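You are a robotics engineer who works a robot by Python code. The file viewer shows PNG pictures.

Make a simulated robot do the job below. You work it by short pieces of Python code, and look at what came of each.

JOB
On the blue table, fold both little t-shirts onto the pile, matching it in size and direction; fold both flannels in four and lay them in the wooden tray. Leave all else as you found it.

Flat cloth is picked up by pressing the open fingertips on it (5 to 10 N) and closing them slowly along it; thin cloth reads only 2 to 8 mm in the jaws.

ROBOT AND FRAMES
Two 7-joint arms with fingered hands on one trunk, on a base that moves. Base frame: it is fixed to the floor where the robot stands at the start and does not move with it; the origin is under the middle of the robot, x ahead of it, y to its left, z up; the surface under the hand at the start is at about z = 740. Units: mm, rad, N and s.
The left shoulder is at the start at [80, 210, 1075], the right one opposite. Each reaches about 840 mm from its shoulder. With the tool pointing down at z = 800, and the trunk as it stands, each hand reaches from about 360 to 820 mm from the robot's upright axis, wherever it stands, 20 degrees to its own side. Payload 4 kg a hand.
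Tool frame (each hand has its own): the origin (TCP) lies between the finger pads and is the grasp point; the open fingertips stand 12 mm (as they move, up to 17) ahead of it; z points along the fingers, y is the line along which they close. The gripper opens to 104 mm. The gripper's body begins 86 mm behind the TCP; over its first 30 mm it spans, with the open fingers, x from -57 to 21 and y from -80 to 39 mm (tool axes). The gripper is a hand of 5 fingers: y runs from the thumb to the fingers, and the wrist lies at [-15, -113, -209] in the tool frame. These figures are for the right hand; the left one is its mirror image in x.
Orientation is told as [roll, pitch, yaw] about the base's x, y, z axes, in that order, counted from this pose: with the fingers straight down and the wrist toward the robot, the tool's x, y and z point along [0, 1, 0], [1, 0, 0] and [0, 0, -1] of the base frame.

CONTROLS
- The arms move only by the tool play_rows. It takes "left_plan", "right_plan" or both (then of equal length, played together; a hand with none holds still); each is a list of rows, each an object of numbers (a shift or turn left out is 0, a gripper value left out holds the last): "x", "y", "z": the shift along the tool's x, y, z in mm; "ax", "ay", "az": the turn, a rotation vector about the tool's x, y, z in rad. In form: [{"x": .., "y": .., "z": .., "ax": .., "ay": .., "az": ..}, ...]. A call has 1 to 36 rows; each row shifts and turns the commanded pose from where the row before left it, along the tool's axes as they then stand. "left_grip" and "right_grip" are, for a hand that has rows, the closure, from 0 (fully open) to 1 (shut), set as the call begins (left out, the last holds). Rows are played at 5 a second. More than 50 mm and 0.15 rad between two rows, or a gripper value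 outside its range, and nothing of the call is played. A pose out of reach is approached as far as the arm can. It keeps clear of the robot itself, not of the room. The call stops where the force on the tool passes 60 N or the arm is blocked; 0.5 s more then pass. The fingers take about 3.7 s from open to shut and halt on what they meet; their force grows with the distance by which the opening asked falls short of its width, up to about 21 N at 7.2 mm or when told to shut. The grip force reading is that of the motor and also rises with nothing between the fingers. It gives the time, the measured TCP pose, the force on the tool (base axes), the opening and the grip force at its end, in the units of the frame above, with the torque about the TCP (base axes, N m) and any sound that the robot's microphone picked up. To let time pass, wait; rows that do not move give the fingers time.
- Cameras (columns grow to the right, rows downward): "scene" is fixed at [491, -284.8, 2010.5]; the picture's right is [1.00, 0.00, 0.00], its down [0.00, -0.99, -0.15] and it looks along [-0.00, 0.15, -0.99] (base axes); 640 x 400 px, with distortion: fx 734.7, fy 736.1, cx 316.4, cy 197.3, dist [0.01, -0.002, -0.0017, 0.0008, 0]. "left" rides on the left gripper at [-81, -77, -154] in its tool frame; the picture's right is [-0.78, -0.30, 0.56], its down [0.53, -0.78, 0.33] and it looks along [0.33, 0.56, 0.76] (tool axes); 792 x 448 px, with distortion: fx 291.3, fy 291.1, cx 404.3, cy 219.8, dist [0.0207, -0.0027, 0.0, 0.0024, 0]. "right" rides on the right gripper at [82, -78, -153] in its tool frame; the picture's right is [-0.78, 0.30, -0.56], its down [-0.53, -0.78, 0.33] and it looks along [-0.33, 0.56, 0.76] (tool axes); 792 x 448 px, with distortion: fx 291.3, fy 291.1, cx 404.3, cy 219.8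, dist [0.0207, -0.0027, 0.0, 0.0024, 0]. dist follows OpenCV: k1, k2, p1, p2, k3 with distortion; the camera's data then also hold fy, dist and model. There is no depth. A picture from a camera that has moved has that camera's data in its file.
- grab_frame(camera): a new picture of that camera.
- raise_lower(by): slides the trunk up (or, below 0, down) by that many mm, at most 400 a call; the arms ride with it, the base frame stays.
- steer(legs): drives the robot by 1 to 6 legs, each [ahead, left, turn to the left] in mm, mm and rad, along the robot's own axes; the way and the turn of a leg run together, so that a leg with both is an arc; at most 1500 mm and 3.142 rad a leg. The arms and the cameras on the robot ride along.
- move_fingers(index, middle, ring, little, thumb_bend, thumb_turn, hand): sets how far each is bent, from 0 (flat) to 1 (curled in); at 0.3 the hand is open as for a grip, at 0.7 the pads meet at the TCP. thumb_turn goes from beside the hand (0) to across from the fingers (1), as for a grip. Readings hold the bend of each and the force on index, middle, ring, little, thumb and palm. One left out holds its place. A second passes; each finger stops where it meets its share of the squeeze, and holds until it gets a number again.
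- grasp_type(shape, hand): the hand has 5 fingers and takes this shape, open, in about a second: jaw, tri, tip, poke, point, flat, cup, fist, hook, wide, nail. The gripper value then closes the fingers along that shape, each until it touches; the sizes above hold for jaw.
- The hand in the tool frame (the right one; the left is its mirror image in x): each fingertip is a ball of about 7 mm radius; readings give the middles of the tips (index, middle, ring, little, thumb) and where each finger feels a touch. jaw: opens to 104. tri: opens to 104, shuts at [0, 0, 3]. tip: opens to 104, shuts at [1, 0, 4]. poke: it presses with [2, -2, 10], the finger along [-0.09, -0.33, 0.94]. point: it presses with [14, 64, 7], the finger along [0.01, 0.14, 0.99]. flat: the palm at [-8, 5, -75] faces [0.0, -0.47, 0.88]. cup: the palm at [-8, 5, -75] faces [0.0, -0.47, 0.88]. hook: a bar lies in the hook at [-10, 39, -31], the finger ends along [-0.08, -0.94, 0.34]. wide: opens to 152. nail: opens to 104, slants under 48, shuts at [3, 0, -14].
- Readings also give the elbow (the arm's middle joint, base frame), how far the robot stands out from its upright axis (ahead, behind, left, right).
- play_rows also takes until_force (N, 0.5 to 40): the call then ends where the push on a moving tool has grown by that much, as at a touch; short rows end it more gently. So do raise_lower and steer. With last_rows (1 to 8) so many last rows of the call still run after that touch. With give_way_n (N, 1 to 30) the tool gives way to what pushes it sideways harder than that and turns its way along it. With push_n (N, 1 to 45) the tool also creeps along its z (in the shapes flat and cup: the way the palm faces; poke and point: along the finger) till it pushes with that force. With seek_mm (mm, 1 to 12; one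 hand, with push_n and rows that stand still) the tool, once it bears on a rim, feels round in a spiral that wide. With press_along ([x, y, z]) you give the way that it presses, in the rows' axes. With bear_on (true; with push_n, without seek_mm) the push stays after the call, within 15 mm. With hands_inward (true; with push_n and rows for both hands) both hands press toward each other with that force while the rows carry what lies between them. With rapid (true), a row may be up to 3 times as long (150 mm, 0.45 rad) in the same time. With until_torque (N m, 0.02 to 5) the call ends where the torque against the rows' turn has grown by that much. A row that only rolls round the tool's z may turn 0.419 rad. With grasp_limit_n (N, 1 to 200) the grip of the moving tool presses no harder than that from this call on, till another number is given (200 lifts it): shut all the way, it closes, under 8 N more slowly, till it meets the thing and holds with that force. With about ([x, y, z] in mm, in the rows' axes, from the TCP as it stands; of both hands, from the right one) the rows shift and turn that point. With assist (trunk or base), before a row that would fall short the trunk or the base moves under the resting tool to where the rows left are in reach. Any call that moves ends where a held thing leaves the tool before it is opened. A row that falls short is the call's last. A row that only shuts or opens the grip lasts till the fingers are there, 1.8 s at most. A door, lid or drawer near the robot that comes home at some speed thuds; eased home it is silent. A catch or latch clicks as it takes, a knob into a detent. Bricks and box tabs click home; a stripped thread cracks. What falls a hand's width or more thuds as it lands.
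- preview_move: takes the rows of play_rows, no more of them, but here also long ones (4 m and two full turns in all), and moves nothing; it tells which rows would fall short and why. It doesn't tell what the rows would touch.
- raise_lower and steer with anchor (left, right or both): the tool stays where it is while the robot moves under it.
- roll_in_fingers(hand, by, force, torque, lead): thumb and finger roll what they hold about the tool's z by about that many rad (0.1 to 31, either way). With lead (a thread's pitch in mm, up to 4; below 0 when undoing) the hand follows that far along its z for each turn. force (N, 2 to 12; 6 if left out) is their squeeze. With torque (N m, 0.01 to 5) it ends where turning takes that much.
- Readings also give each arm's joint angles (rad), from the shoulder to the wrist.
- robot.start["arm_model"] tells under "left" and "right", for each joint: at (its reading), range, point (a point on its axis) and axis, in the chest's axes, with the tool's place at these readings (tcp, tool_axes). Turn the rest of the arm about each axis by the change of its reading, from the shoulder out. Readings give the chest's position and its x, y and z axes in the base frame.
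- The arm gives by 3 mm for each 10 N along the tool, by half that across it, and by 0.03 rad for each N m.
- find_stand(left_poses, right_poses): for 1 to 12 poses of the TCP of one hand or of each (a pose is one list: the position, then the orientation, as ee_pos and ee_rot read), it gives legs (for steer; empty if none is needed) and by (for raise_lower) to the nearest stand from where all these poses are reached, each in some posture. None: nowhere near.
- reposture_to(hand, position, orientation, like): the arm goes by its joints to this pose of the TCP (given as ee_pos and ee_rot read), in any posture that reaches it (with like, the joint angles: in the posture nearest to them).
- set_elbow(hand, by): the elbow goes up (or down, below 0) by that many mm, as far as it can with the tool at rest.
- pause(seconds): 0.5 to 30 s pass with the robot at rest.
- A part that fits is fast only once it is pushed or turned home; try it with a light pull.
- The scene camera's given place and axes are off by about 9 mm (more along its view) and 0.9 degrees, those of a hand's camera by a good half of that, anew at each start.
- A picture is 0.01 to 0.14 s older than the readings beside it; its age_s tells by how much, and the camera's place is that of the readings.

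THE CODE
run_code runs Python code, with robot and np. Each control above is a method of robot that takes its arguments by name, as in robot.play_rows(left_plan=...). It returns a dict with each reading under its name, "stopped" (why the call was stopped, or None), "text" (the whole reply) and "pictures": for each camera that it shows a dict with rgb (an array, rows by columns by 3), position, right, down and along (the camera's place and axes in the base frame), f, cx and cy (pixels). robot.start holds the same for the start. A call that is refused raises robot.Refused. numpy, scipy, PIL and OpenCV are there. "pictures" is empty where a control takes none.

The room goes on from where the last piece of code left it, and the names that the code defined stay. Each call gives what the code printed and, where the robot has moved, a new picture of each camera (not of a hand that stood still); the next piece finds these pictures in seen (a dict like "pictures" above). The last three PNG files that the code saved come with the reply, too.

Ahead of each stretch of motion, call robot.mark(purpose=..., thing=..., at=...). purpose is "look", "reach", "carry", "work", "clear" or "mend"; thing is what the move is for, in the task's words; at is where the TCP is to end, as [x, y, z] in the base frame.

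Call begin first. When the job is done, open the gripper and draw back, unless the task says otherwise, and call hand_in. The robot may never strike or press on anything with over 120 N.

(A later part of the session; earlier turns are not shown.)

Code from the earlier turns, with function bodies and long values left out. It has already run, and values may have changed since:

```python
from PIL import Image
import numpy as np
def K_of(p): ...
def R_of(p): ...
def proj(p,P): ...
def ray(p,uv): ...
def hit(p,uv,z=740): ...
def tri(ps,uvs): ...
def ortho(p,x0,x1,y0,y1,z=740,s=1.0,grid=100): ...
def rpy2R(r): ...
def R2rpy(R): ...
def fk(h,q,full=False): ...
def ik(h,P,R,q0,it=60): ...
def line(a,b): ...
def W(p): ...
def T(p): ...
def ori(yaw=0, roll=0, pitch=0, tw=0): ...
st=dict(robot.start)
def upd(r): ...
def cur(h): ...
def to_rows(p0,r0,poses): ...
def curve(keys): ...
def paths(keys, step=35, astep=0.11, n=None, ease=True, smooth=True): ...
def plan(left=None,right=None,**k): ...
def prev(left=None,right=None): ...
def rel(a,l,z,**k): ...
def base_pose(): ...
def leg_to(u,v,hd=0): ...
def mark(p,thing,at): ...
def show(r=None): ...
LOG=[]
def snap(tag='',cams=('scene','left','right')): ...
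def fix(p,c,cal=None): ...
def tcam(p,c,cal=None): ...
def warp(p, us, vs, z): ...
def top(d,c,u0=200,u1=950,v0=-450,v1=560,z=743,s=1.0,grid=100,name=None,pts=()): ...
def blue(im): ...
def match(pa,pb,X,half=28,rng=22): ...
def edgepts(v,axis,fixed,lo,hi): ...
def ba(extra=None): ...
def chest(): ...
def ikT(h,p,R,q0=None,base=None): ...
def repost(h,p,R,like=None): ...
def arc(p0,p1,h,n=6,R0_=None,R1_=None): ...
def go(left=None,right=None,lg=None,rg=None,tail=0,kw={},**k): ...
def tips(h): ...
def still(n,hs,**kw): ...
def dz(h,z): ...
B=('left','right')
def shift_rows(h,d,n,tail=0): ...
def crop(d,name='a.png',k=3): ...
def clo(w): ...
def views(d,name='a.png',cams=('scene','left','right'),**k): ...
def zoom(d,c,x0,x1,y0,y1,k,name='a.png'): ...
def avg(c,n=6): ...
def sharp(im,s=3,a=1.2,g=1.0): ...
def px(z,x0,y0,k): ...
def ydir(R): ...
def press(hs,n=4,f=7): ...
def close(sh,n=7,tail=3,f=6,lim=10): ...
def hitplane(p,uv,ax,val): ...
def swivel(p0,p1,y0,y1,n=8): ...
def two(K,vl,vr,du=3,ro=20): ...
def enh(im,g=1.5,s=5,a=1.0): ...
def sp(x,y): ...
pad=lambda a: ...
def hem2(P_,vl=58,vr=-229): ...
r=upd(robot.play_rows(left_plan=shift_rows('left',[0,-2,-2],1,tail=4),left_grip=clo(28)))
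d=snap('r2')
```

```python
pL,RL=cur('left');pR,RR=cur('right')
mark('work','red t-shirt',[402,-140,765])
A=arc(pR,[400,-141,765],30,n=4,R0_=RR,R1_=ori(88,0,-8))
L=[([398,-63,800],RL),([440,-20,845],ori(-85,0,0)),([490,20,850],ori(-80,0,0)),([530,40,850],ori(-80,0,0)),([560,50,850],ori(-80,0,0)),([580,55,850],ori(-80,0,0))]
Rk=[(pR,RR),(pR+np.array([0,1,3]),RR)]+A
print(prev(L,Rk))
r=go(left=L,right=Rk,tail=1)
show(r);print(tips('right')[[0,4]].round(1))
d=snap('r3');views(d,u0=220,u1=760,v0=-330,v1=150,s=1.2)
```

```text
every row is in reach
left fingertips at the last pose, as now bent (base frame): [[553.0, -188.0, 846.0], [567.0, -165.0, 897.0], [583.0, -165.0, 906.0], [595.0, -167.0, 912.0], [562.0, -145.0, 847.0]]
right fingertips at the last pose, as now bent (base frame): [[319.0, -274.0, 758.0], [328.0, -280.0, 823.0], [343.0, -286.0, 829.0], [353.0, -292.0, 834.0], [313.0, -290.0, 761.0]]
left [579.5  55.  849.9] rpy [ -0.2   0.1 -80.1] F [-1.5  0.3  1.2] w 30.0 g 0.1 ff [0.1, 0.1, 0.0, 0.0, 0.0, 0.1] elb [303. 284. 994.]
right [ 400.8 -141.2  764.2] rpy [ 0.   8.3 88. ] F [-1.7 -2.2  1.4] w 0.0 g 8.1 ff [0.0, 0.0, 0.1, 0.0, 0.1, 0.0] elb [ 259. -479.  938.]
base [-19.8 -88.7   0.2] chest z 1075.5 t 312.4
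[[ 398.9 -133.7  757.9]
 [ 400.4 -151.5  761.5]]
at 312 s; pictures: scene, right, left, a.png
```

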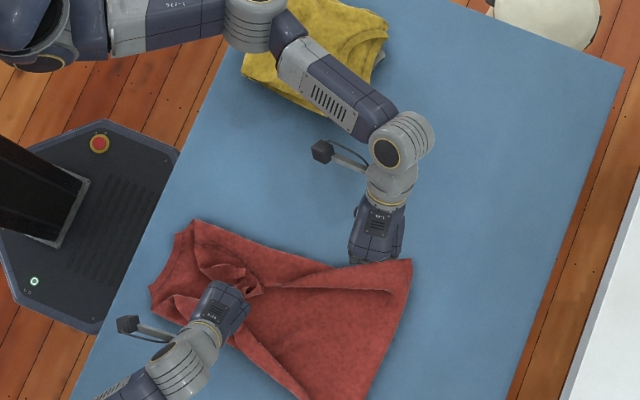

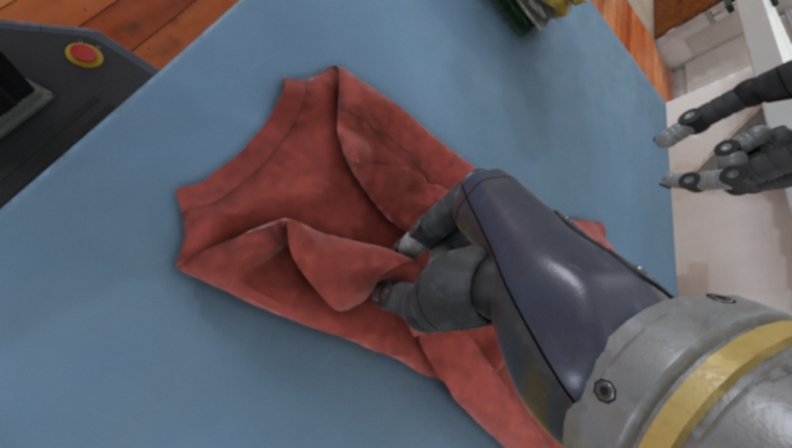

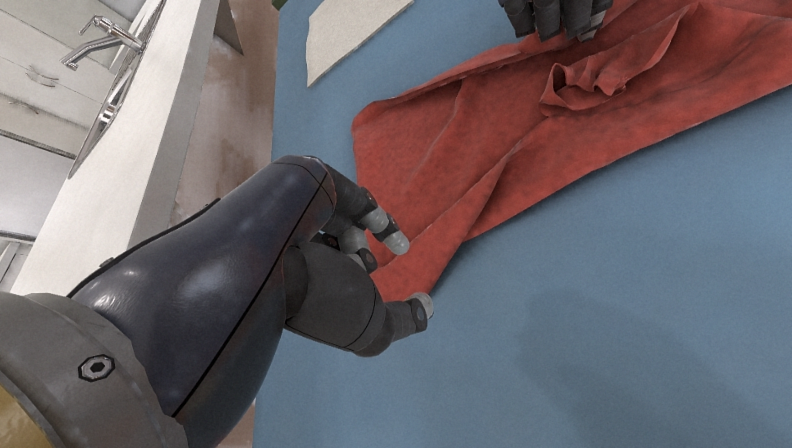

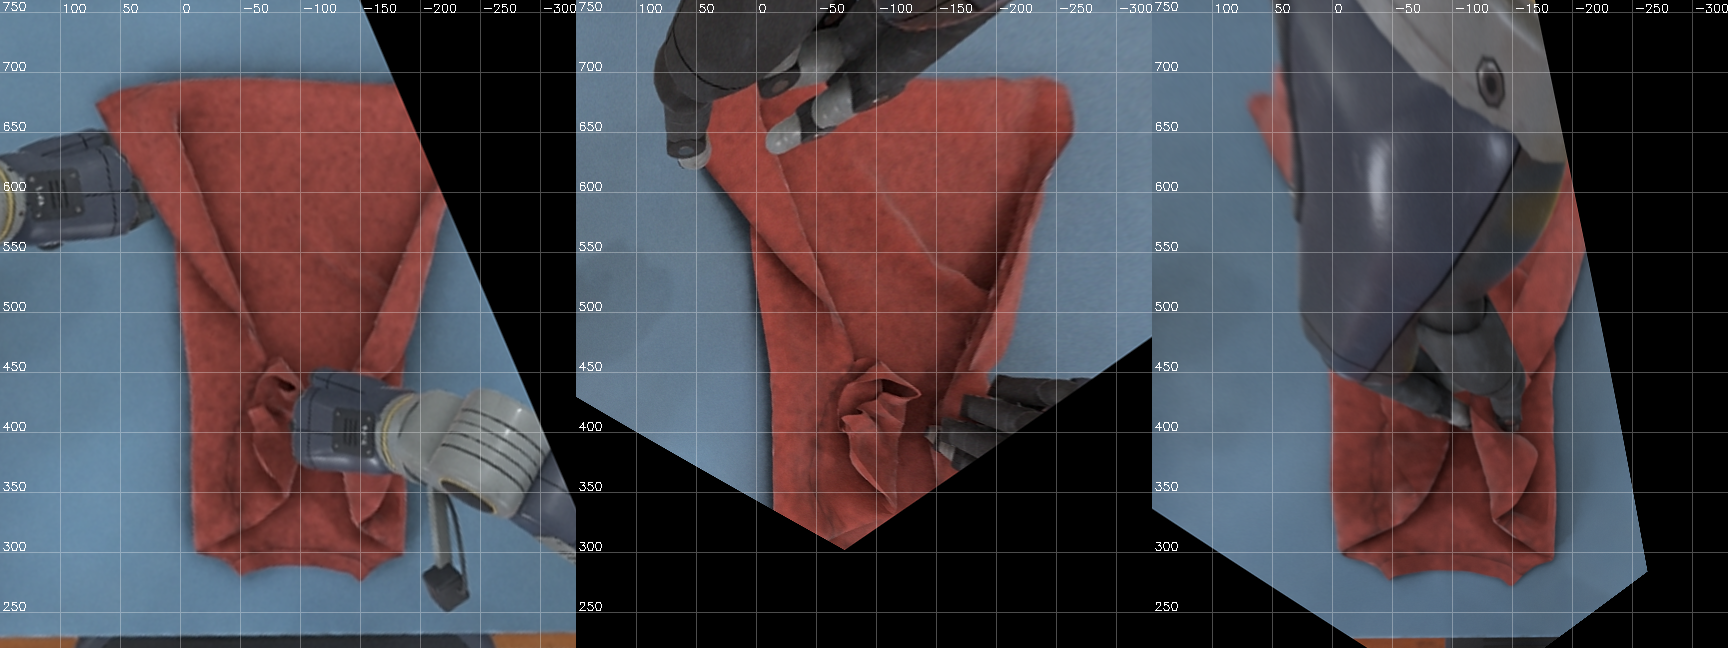

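```python
mark('clear','red t-shirt',[570,-235,850])
p,R=cur('right')
r=upd(robot.play_rows(right_plan=shift_rows('right',[0,1,-2],1,tail=4),right_grip=clo(28)))
p,R=cur('right')
r=go(right=[([400,-141,800],R),([450,-180,845],ori(85,0,0)),([520,-220,850],ori(80,0,0)),([570,-235,850],ori(80,0,0))],tail=1)
show(r)
d=snap('r4');views(d,u0=220,u1=760,v0=-330,v1=150,s=1.2)
bs=[]
for x in LOG:
    s=x['st']
    try: bs.append((x['tag'],np.round(T(s['chest position'])).tolist()))
    except Exception as e: pass
print(bs)
```

```text
left [579.3  54.8 850. ] rpy [ -0.2   0.1 -80. ] F [-1.5  0.4  1.9] w 30.0 g 0.0 ff [0.1, 0.0, 0.0, 0.0, 0.0, 0.0] elb [303. 284. 994.]
right [ 569.9 -235.8  849.9] rpy [ 0.  0. 80.] F [-3.1 -0.9  2.3] w 31.1 g 0.1 ff [0.1, 0.0, 0.0, 0.1, 0.1, 0.1] elb [ 295. -468.  989.]
base [-19.8 -88.7   0.2] chest z 1075.0 t 315.8
[('start', [3.0, -1.0, 1075.0]), ('stand1', [-38.0, -137.0, 1075.0]), ('hover1', [-36.0, -134.0, 1075.0]), ('pinch1', [-38.0, -134.0, 1075.0]), ('lift1', [-36.0, -134.0, 1076.0]), ('pinch1b', [-38.0, -134.0, 1076.0]), ('fold1', [-36.0, -134.0, 1076.0]), ('rel1', [-36.0, -135.0, 1075.0]), ('hov2', [-37.0, -135.0, 1076.0]), ('pinch2', [-38.0, -135.0, 1075.0]), ('out', [-37.0, -135.0, 1075.0]), ('fold1b', [-37.0, -135.0, 1076.0]), ('fold1c', [-37.0, -136.0, 1075.0]), ('fold1d', [-37.0, -136.0, 1075.0]), ('flat', [-37.0, -135.0, 1075.0]), ('pinch3', [-37.0, -135.0, 1075.0]), ('lift3', [-37.0, -135.0, 1075.0]), ('fold1e', [-37.0, -135.0, 1075.0]), ('x', [-36.0, -135.0, 1075.0]), ('rel1e', [-36.0, -135.0, 1075.0]), ('hov3', [-36.0, -135.0, 1076.0]), ('slv', [-36.0, -135.0, 1076.0]), ('leftdone', [-36.0, -135.0, 1076.0]), ('pinchR', [-37.0, -135.0, 1075.0]), ('liftR', [-36.0, -136.0, 1075.0]), ('hovR2', [-36.0, -136.0, 1075.0]), ('pinchR2',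 [-37.0, -135.0, 1075.0]), ('foldR', [-36.0, -135.0, 1075.0]), ('strip', [-36.0, -135.0, 1076.0]), ('pinchH', [-39.0, -135.0, 1075.0]), ('foldH1', [-37.0, -135.0, 1075.0]), ('foldH2', [-35.0, -135.0, 1075.0]), ('pack', [-36.0, -135.0, 1074.0]), ('sw0', [-36.0, 180.0, 1074.0]), ('sw1', [-37.0, 180.0, 1074.0]), ('sw2', [-36.0, 180.0, 1074.0]), ('hovP', [-37.0, 179.0, 1074.0]), ('pinchP', [-37.0, 180.0, 1074.0]), ('hang', [-36.0, 179.0, 1074.0]), ('hang2', [-37.0, 180.0, 1075.0]), ('lay1', [-188.0, 327.0, 1075.0]), ('lay2', [-191.0, 327.0, 1075.0]), ('lay3', [-190.0, 327.0, 1075.0]), ('pile1', [-190.0, 327.0, 1075.0]), ('red0', [-4.0, 115.0, 1075.0]), ('r1a', [-4.0, 115.0, 1075.0]), ('r1', [-4.0, 115.0, 1075.0]), ('r2', [-4.0, 115.0, 1075.0]), ('r3', [-4.0, 114.0, 1075.0]), ('r4', [-5.0, 114.0, 1075.0]), ('r5', [-5.0, 113.0, 1075.0]), ('r6', [-25.0, -81.0, 1074.0]), ('r7', [-23.0, -81.0, 1075.0]), ('r8', [-24.0, -81.0, 1075.0]), ('r9', [-24.0, -81.0, 1075.0]), ('r10', [-115.0, -85.0, 1076.0]), ('r11', [-114.0, -85.0, 1075.0]), ('r12', [-15.0, -88.0, 1075.0]), ('r13', [-15.0, -88.0, 1076.0]), ('r14', [-15.0, -88.0, 1076.0]), ('r1', [-15.0, -88.0, 1076.0]), ('r2', [-15.0, -88.0, 1076.0]), ('r3', [-14.0, -87.0, 1076.0]), ('r4', [-14.0, -88.0, 1075.0])]
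at 316 s; pictures: scene, right, a.png
```

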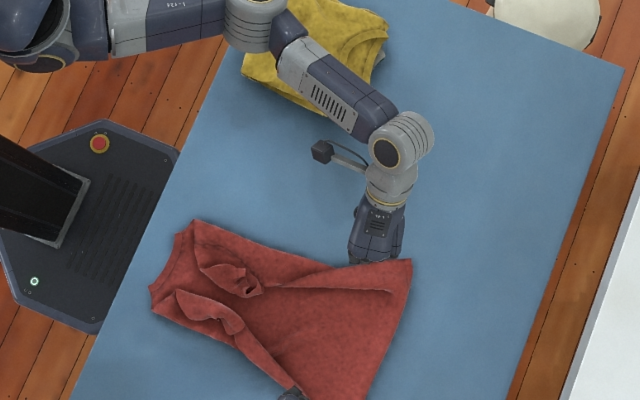

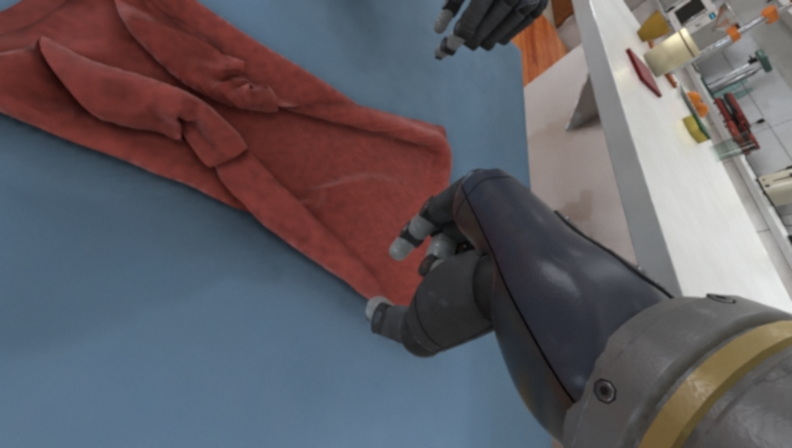

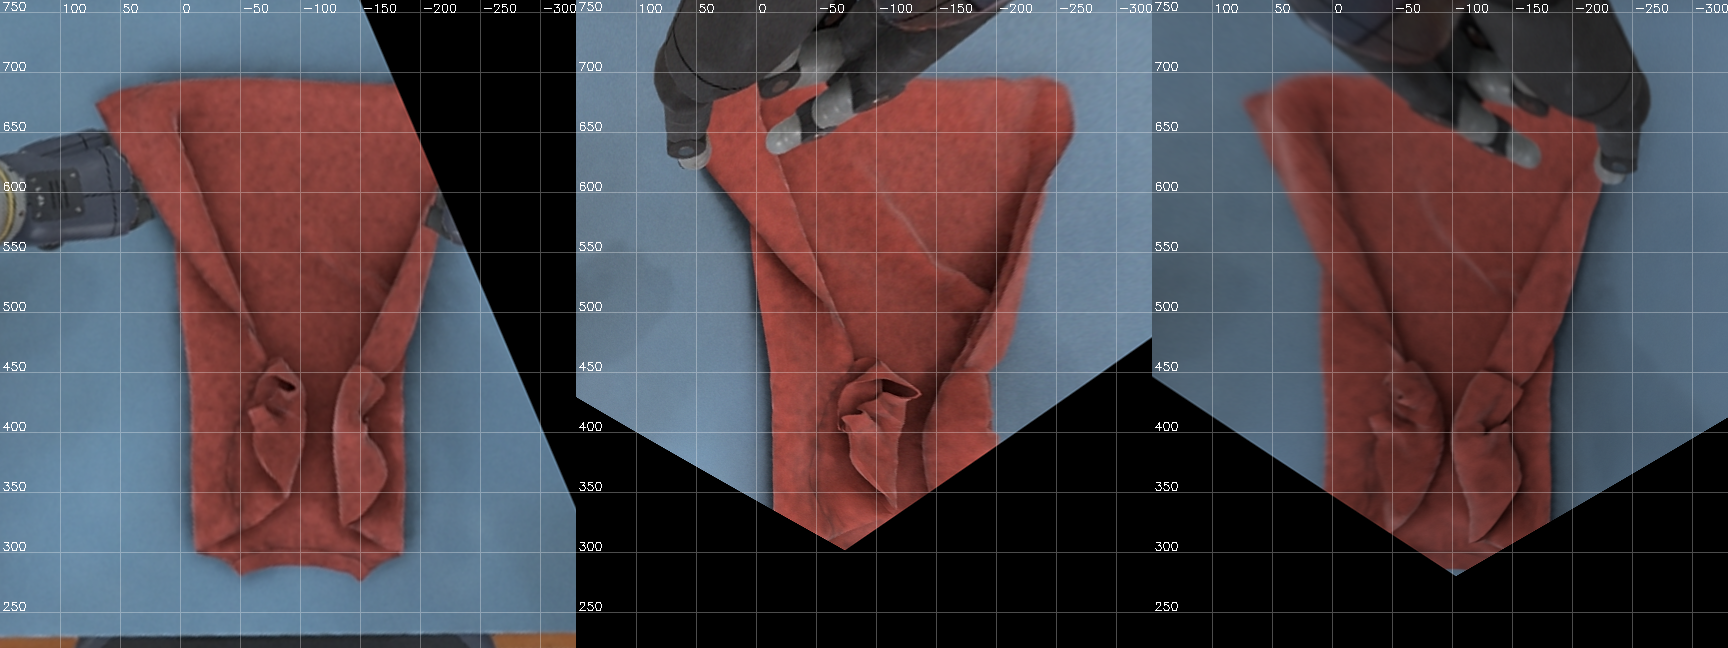

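```python
ims=[]
for i,x in enumerate(LOG):
    if x['tag'] in('stand1','pinch1b','fold1','fold1e','rel1e','leftdone','pinchR','liftR','pinchR2','foldR','strip','pinchH','foldH1','foldH2','pack') and i<40:
        s=x['st']
        print(i,x['tag'],[np.round(T(s[h+'_ee_pos'])).tolist() for h in B],[s[h+'_gripper_width'] for h in B])
        if x['tag'] in('stand1','rel1e','leftdone','foldR','strip','pack'):
            ims.append(top(x,'scene',220,800,-350,250,s=0.9,grid=50))
Image.fromarray(np.vstack([np.hstack(ims[:3]),np.hstack(ims[3:6])])).save('a.png')
```

```text
1 stand1 [[425.0, -87.0, 984.0], [454.0, -479.0, 889.0]] [103.6, 103.6]
5 pinch1b [[634.0, 46.0, 752.0], [348.0, -25.0, 795.0]] [0.0, 0.0]
6 fold1 [[634.0, -89.0, 774.0], [345.0, -69.0, 774.0]] [0.0, 0.0]
17 fold1e [[338.0, -72.0, 765.0], [600.0, -325.0, 820.0]] [0.0, 56.6]
19 rel1e [[330.0, -128.0, 800.0], [600.0, -325.0, 820.0]] [26.6, 56.6]
22 leftdone [[569.0, -135.0, 805.0], [601.0, -325.0, 820.0]] [27.4, 89.9]
23 pinchR [[328.0, -251.0, 753.0], [615.0, -319.0, 753.0]] [0.0, 0.0]
24 liftR [[327.0, -245.0, 761.0], [615.0, -312.0, 780.0]] [0.0, 0.0]
26 pinchR2 [[326.0, -239.0, 752.0], [607.0, -277.0, 754.0]] [0.0, 0.0]
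27 foldR [[326.0, -202.0, 760.0], [608.0, -175.0, 763.0]] [0.0, 0.0]
28 strip [[401.0, -40.0, 849.0], [639.0, -200.0, 851.0]] [27.8, 25.9]
29 pinchH [[354.0, -75.0, 753.0], [351.0, -175.0, 755.0]] [0.0, 9.6]
30 foldH1 [[500.0, -71.0, 870.0], [510.0, -196.0, 871.0]] [0.0, 1.9]
31 foldH2 [[669.0, -77.0, 782.0], [678.0, -203.0, 782.0]] [0.0, 1.9]
32 pack [[650.0, 21.0, 851.0], [650.0, -290.0, 850.0]] [29.2, 27.0]
at 316 s; pictures: a.png
```

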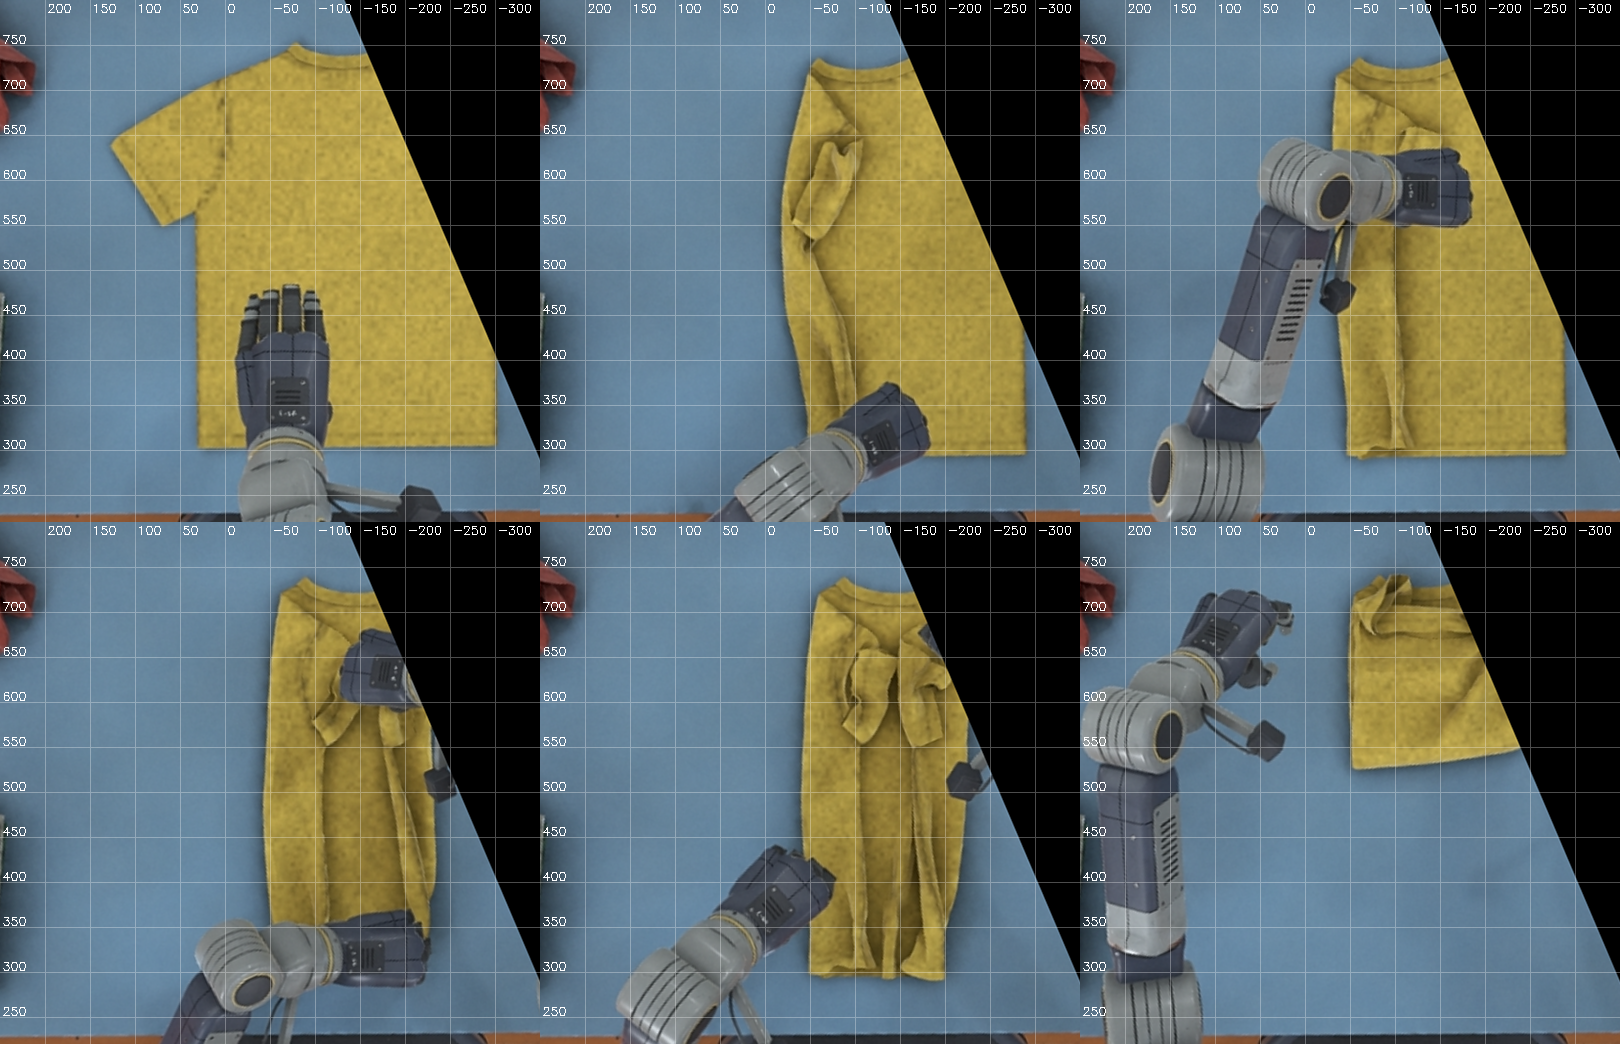

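```python
for ro in (0,10,15,20):
    L=[([655,47,790],ori(-88,ro,0)),([655,47,752],ori(-88,ro,0)),([655,-30,765],ori(-88,ro,0))]
    Rk=[([655,-240,790],ori(88,-ro,0)),([655,-240,752],ori(88,-ro,0)),([655,-165,765],ori(88,-ro,0))]
    print(ro,prev(L,Rk).split('left fingertips')[0][:500])
for c in ('left','right'):
    pass
Image.fromarray(np.hstack([top(d,'left',500,740,-320,120,s=2,grid=20),top(d,'right',500,740,-320,120,s=2,grid=20)])).save('a.png')
```

```text
0 left hand would fall short: row 1, 2, 3 (row 1: joint 4 at its end (1 is at the shoulder); short by 9.0 mm and 0.017 rad; no clear posture reaches the last pose from here; it does with the base 100.0 mm ahead and 0.0 to the left; it does with the tool turned by [0.227, -0.471, 0.0] rad about the base axes; with assist the robot looks for a place from which the rows are in reach)
right hand would fall short: row 1, 2, 3 (row 1: joint 4 at its end (1 is at the shoulder); short by 9.0 mm and 0.017 
10 every row is in reach

15 every row is in reach

20 every row is in reach
at 316 s; pictures: scene, a.png
```

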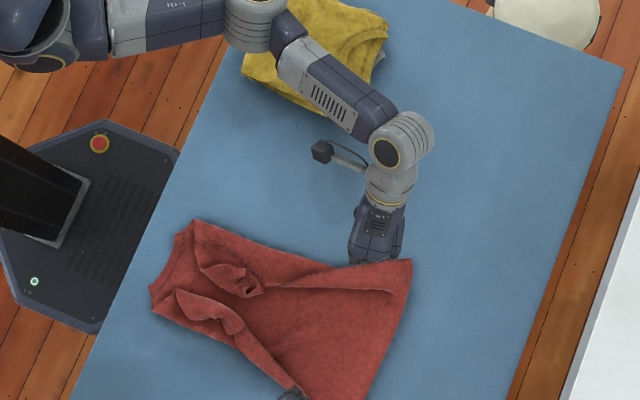

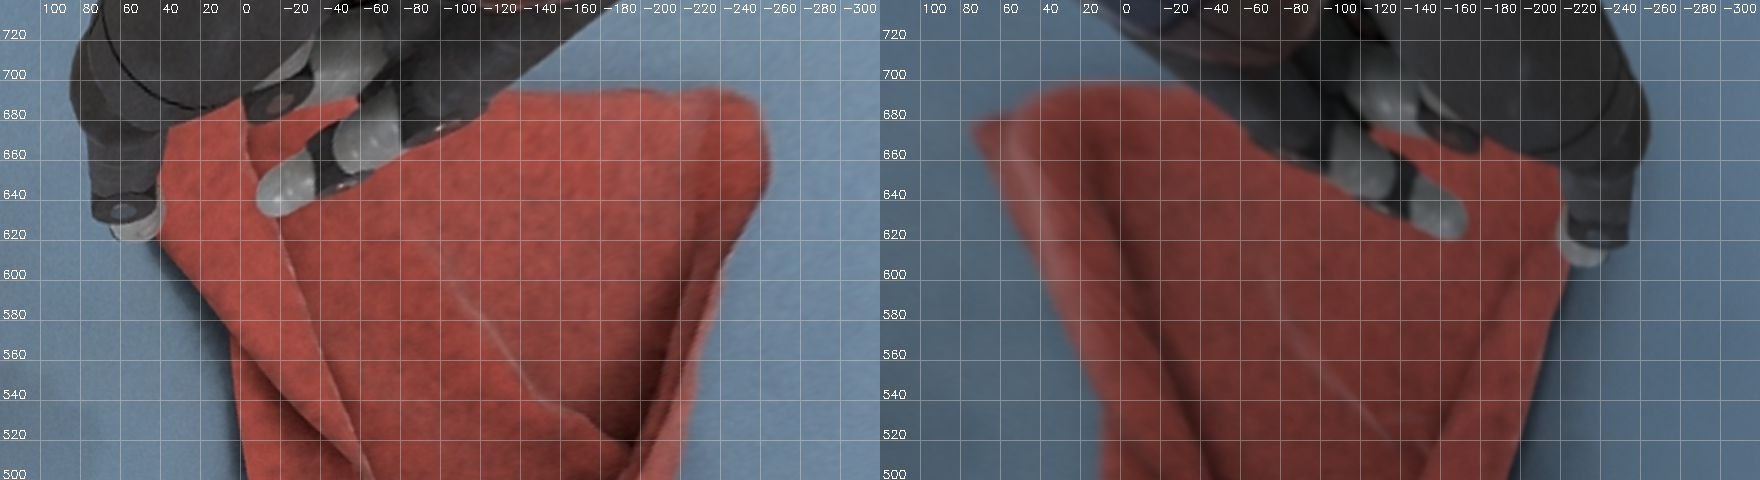

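```python
mark('reach','red t-shirt',[658,47,790])
r=go(left=[([658,47,790],ori(-88,12,0))],right=[([658,-240,790],ori(88,-12,0))],lg=clo(52),rg=clo(52),tail=1)
show(r);print(tips('left')[[0,4]].round(1),tips('right')[[0,4]].round(1))
d=snap('r5')
Image.fromarray(np.hstack([top(d,'left',500,740,-320,120,s=2,grid=20),top(d,'right',500,740,-320,120,s=2,grid=20)])).save('a.png')
```

```text
left [658.   48.1 790.8] rpy [ 12.2   0.1 -87.7] F [-0.1 -0.3  0.9] w 52.2 g 0.1 ff [0.1, 0.0, 0.0, 0.0, 0.0, 0.0] elb [328. 231. 989.]
right [ 657.1 -239.5  789.8] rpy [-11.7  -0.3  87.8] F [-2.  -2.3  1.1] w 51.1 g 0.0 ff [0.0, 0.0, 0.1, 0.0, 0.0, 0.0] elb [ 326. -413.  988.]
base [-19.8 -88.7   0.2] chest z 1075.5 t 318.3
[[659.4  15.2 786.7]
 [656.8  81.2 787.8]] [[ 659.4 -205.2  786.1]
 [ 656.2 -274.1  786.9]]
at 318 s; pictures: scene, right, left, a.png
```

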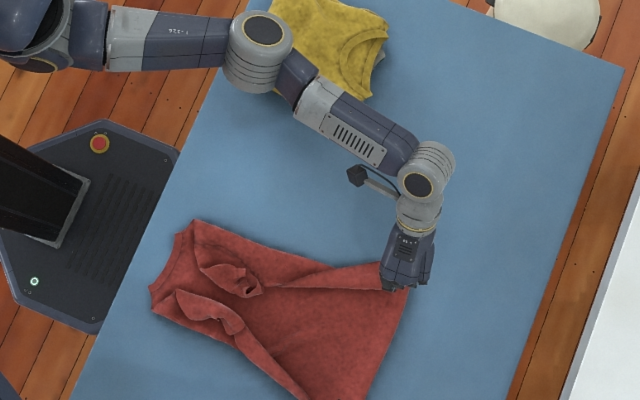

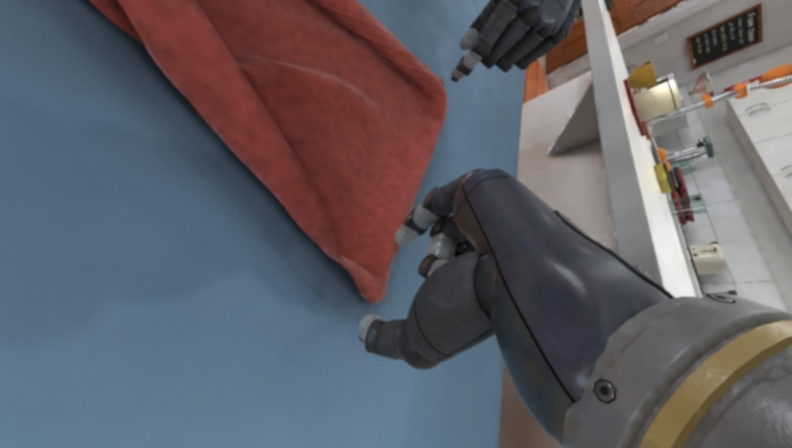

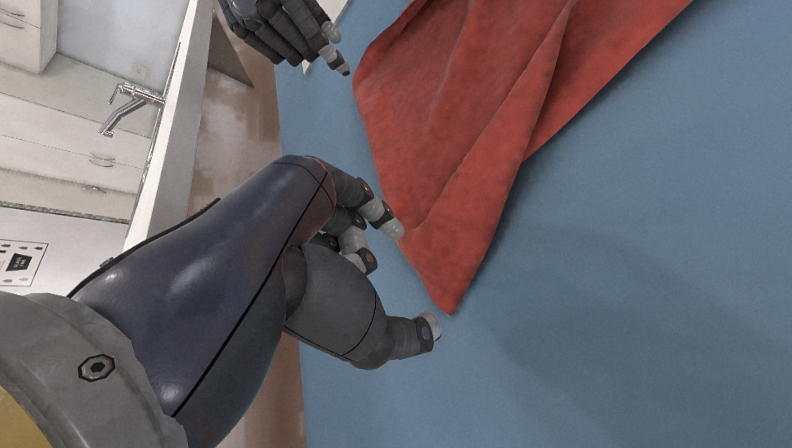

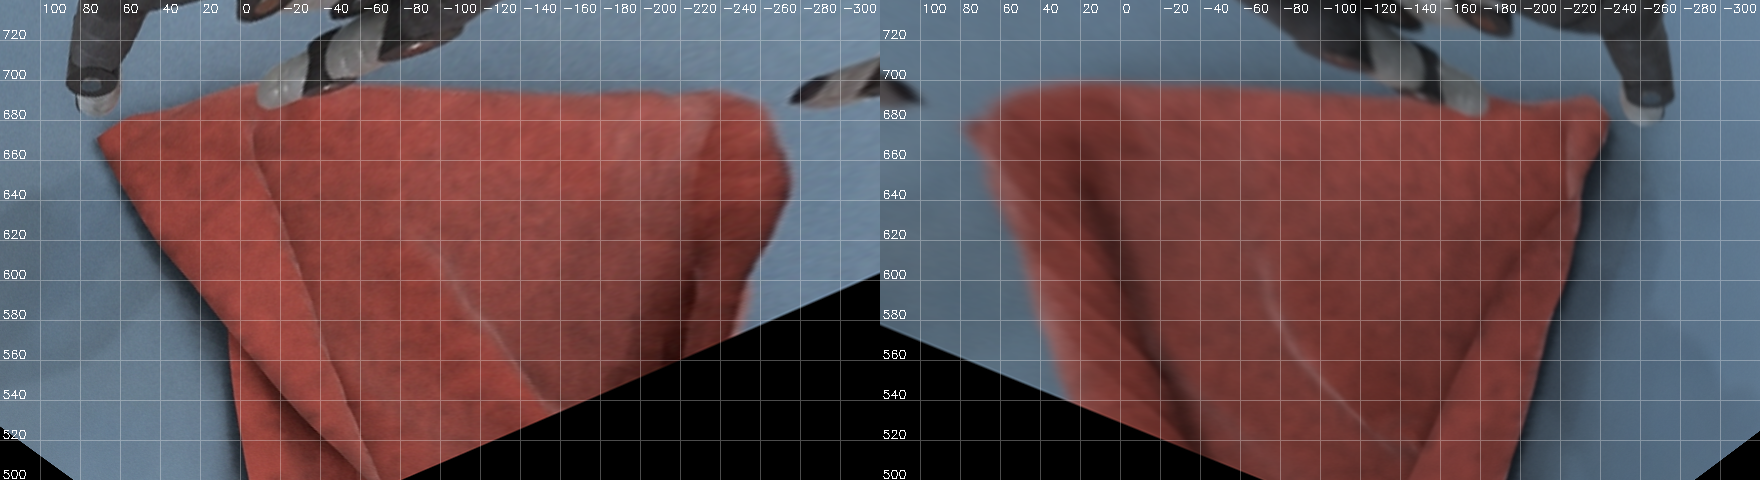

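```python
mark('reach','red t-shirt',[660,49,753])
r=go(left=[([660,50,756],ori(-88,12,0))],right=[([660,-241,756],ori(88,-12,0))],tail=1)
show(r)
r=press(B,3,5);show(r)
mark('work','red t-shirt',[660,24,753])
r=close({'left':25,'right':25},n=7,tail=3,f=5,lim=9);show(r)
d=snap('r6');crop(d)
```

```text
left [659.4  49.6 755.6] rpy [ 12.1   0.1 -88.3] F [-0.1 -1.7  2.3] w 52.2 g 0.0 ff [0.0, 0.0, 0.0, 0.1, 0.1, 0.0] elb [328. 220. 977.]
right [ 660.5 -241.3  756.1] rpy [-12.3   0.   87.8] F [ 0.4 -1.8  1. ] w 51.1 g 0.0 ff [0.0, 0.1, 0.0, 0.0, 0.0, 0.0] elb [ 327. -403.  976.]
base [-19.8 -88.7   0.2] chest z 1075.5 t 319.6
left [660.5  49.8 752.3] rpy [ 12.    0.1 -88.3] F [ 0.5 -0.7  2.7] w 52.2 g 0.1 ff [0.0, 0.1, 0.0, 0.0, 0.0, 0.0] elb [330. 217. 977.]
right [ 660.9 -241.3  753.7] rpy [-12.3  -0.1  87.8] F [-0.3 -1.5  1.7] w 51.1 g 0.1 ff [0.0, 0.0, 0.0, 0.0, 0.0, 0.0] elb [ 326. -402.  975.]
base [-19.8 -88.7   0.2] chest z 1075.6 t 320.7
left tips [[661.8, 16.1, 747.4], [662.8, 31.2, 747.4]] w 0.0 g 8.8
right tips [[660.9, -211.4, 749.3], [662.9, -227.1, 750.3]] w 0.0 g 9.6
left [662.1  23.5 752.1] rpy [ 12.1  -0.1 -88.2] F [0.8 1.5 5.5] w 0.0 g 8.8 ff [0.0, 0.0, 0.1, 0.1, 0.9, 0.1] elb [333. 202. 976.]
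right [ 661.9 -215.6  753.9] rpy [-12.4  -0.1  87.8] F [-2.2 -3.1  4. ] w 0.0 g 9.6 ff [0.0, 0.1, 0.0, 0.0, 0.1, 0.1] elb [ 331. -389.  974.]
base [-19.8 -88.7   0.2] chest z 1075.6 t 323.2
at 324 s; pictures: scene, right, left, a.png
```

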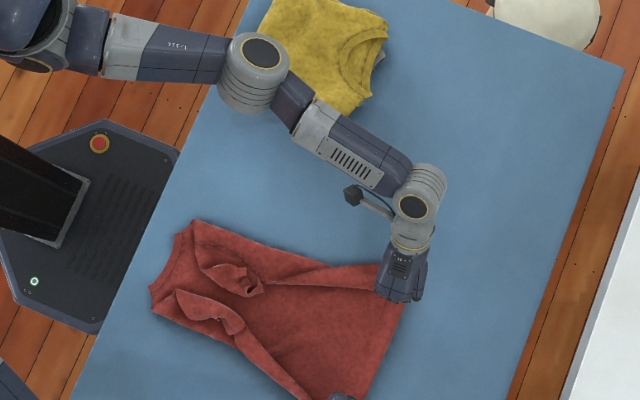

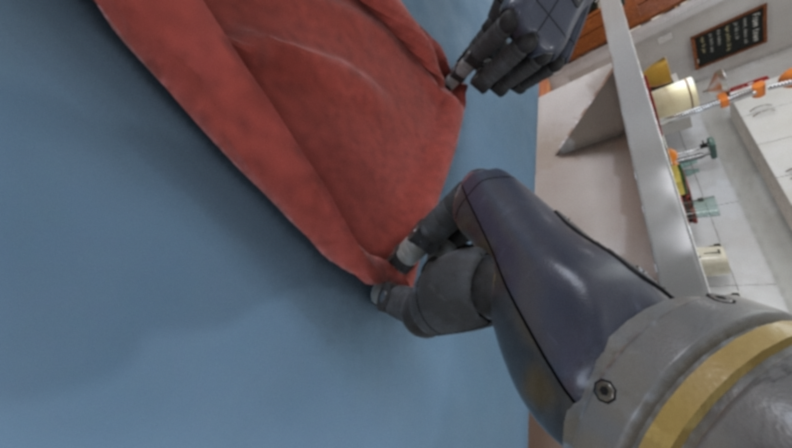

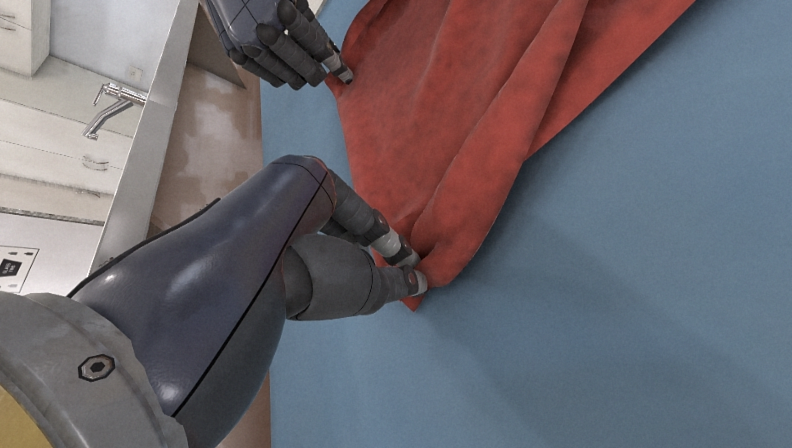

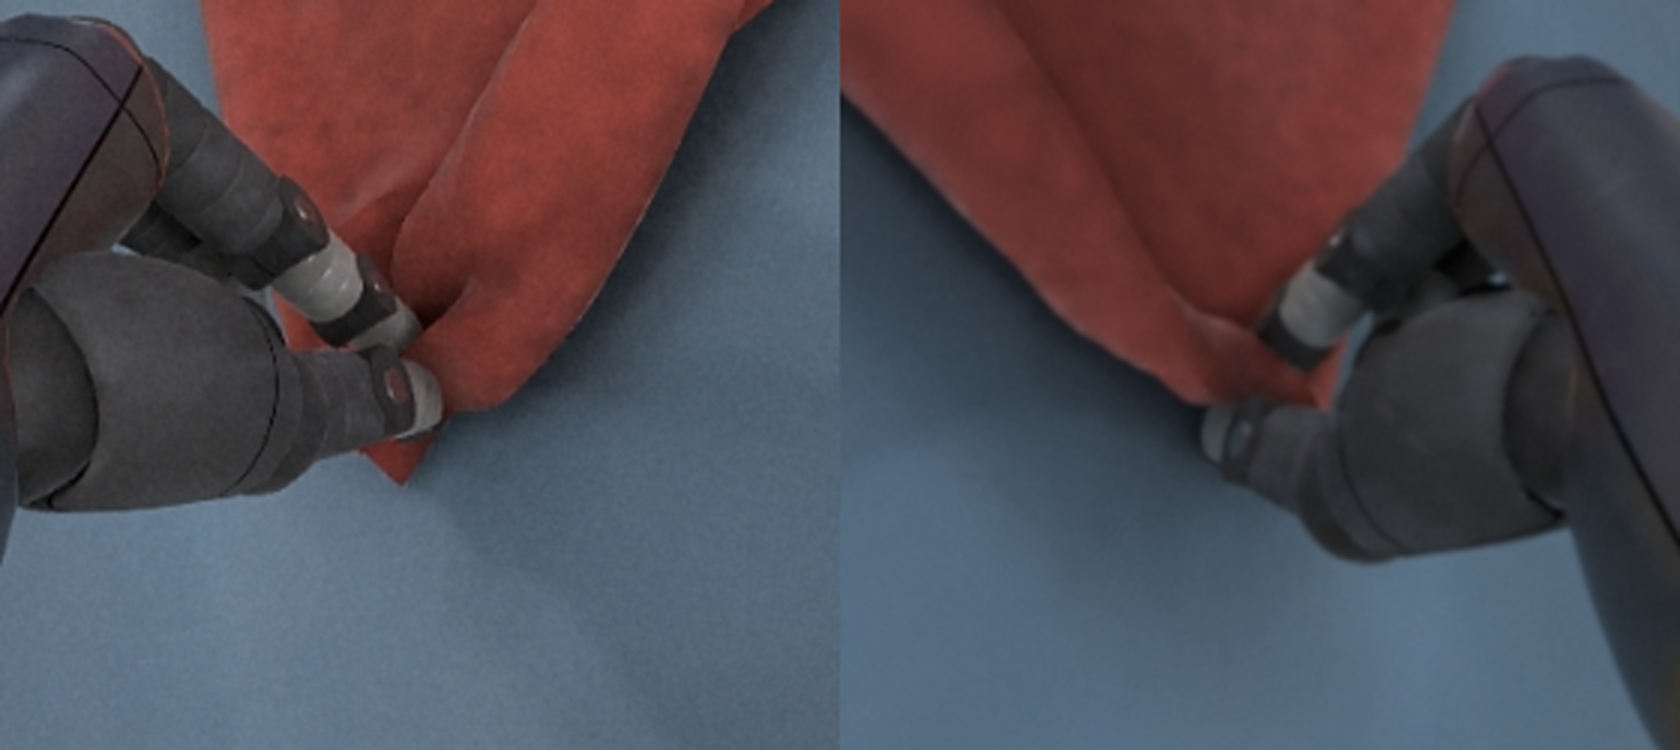

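```python
mark('work','red t-shirt',[662,-30,765])
r=go(left=[([662,20,764],ori(-88,12,0)),([662,5,773],ori(-88,12,0))],right=[([662,-212,765],ori(88,-12,0)),([662,-200,773],ori(88,-12,0))],tail=1)
show(r);print(tips('left')[[0,4]].round(1),tips('right')[[0,4]].round(1))
d=snap('r7');crop(d)
```

```text
left [662.    5.8 770.7] rpy [ 12.1   0.  -88.3] F [-0.   0.9  0.3] w 0.0 g 8.8 ff [0.0, 0.1, 0.0, 0.0, 0.0, 0.0] elb [336. 200. 982.]
right [ 661.9 -200.2  771.1] rpy [-11.8   0.2  88.3] F [-1.3 -0.8 -0.2] w 0.0 g 4.1 ff [0.0, 0.0, 0.0, 0.0, 0.0, 0.1] elb [ 335. -384.  982.]
base [-19.8 -88.7   0.2] chest z 1075.5 t 324.6
[[660.5  -1.7 765.5]
 [661.4  12.3 765.2]] [[ 660.7 -198.4  767.5]
 [ 662.4 -213.5  767. ]]
at 326 s; pictures: scene, right, left, a.png
```

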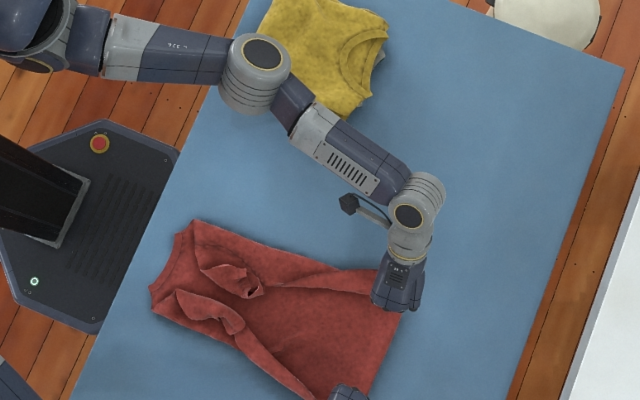

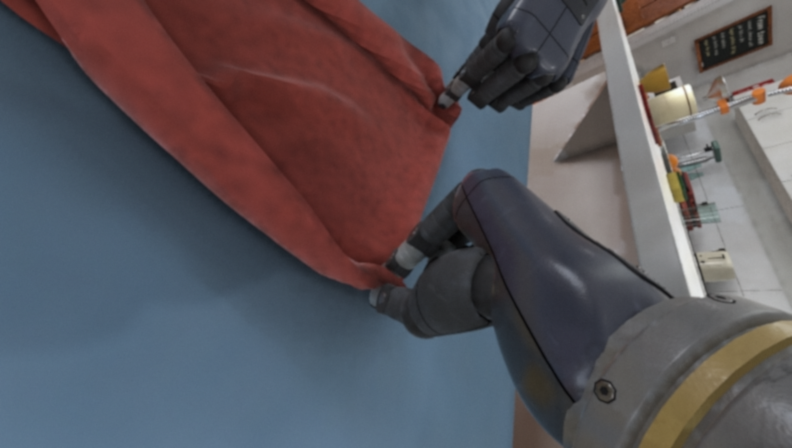

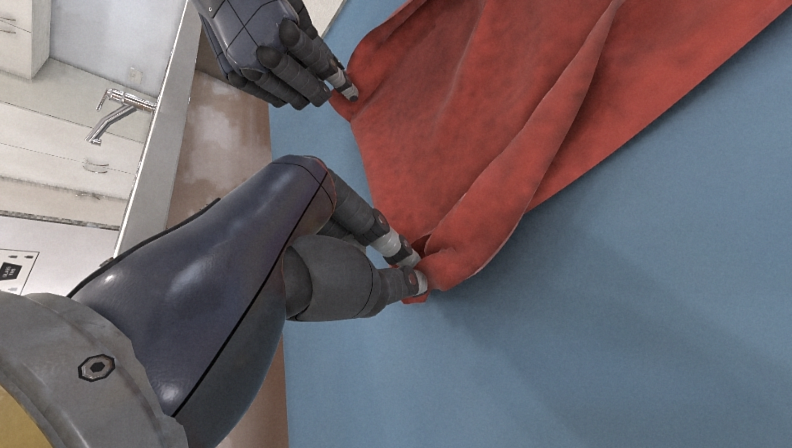

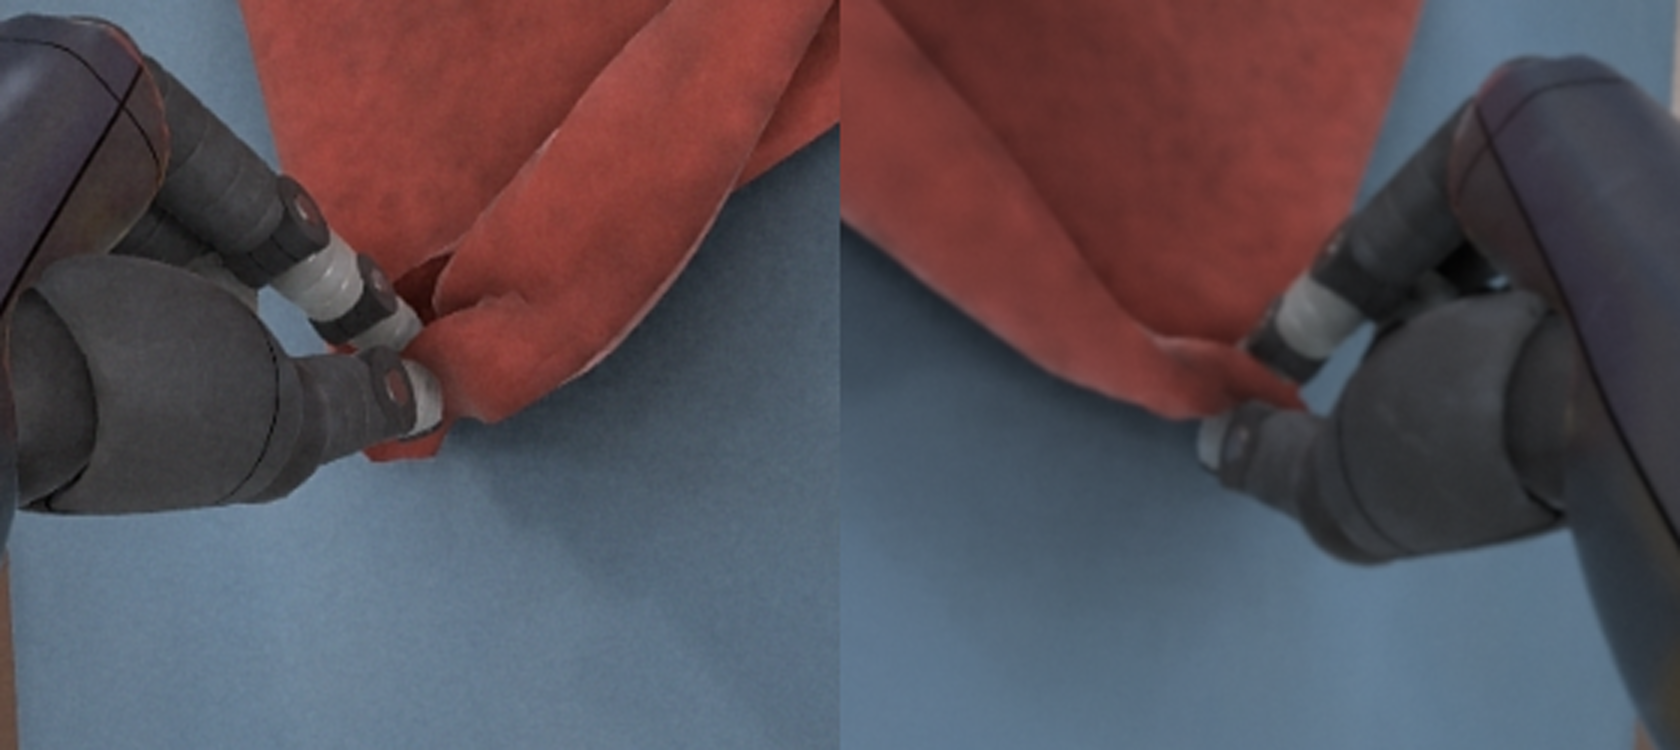

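```python
L=[([662,-14,774],ori(-88,12,-2)),([662,-31,767],ori(-88,12,-4))];Rk=[([662,-182,774],ori(88,-12,-2)),([662,-164,767],ori(88,-12,-4))]
t=prev(L,Rk);print(t[:300])
r=go(left=L,right=Rk,tail=1)
show(r);print(tips('left')[[0,4]].round(1),tips('right')[[0,4]].round(1))
d=snap('r8');views(d,u0=250,u1=740,v0=-280,v1=90,s=1.6)
```

```text
every row is in reach
left fingertips at the last pose, as now bent (base frame): [[598.0, -282.0, 760.0], [598.0, -278.0, 826.0], [612.0, -282.0, 835.0], [623.0, -284.0, 843.0], [604.0, -271.0, 762.0]]
right fingertips at the last pose, as now bent (base frame): [[551.0, -399.0, 762.0], [550.0, -39
left [662.1 -31.2 766.2] rpy [ 11.7   4.  -87.8] F [ 0.2 -0.7  1.7] w 0.0 g 8.9 ff [0.0, 0.0, 0.0, 0.0, 0.0, 0.0] elb [345. 171. 989.]
right [ 662.1 -164.2  766.7] rpy [-11.9   4.   88. ] F [-1.3 -1.9  0.5] w 0.0 g 3.6 ff [0.0, 0.0, 0.1, 0.0, 0.1, 0.0] elb [ 343. -361.  986.]
base [-19.8 -88.7   0.2] chest z 1075.5 t 330.2
[[660.8 -36.7 759.9]
 [661.4 -24.4 761.2]] [[ 660.5 -162.7  761.6]
 [ 662.5 -177.7  763.5]]
at 331 s; pictures: scene, right, left, a.png
```

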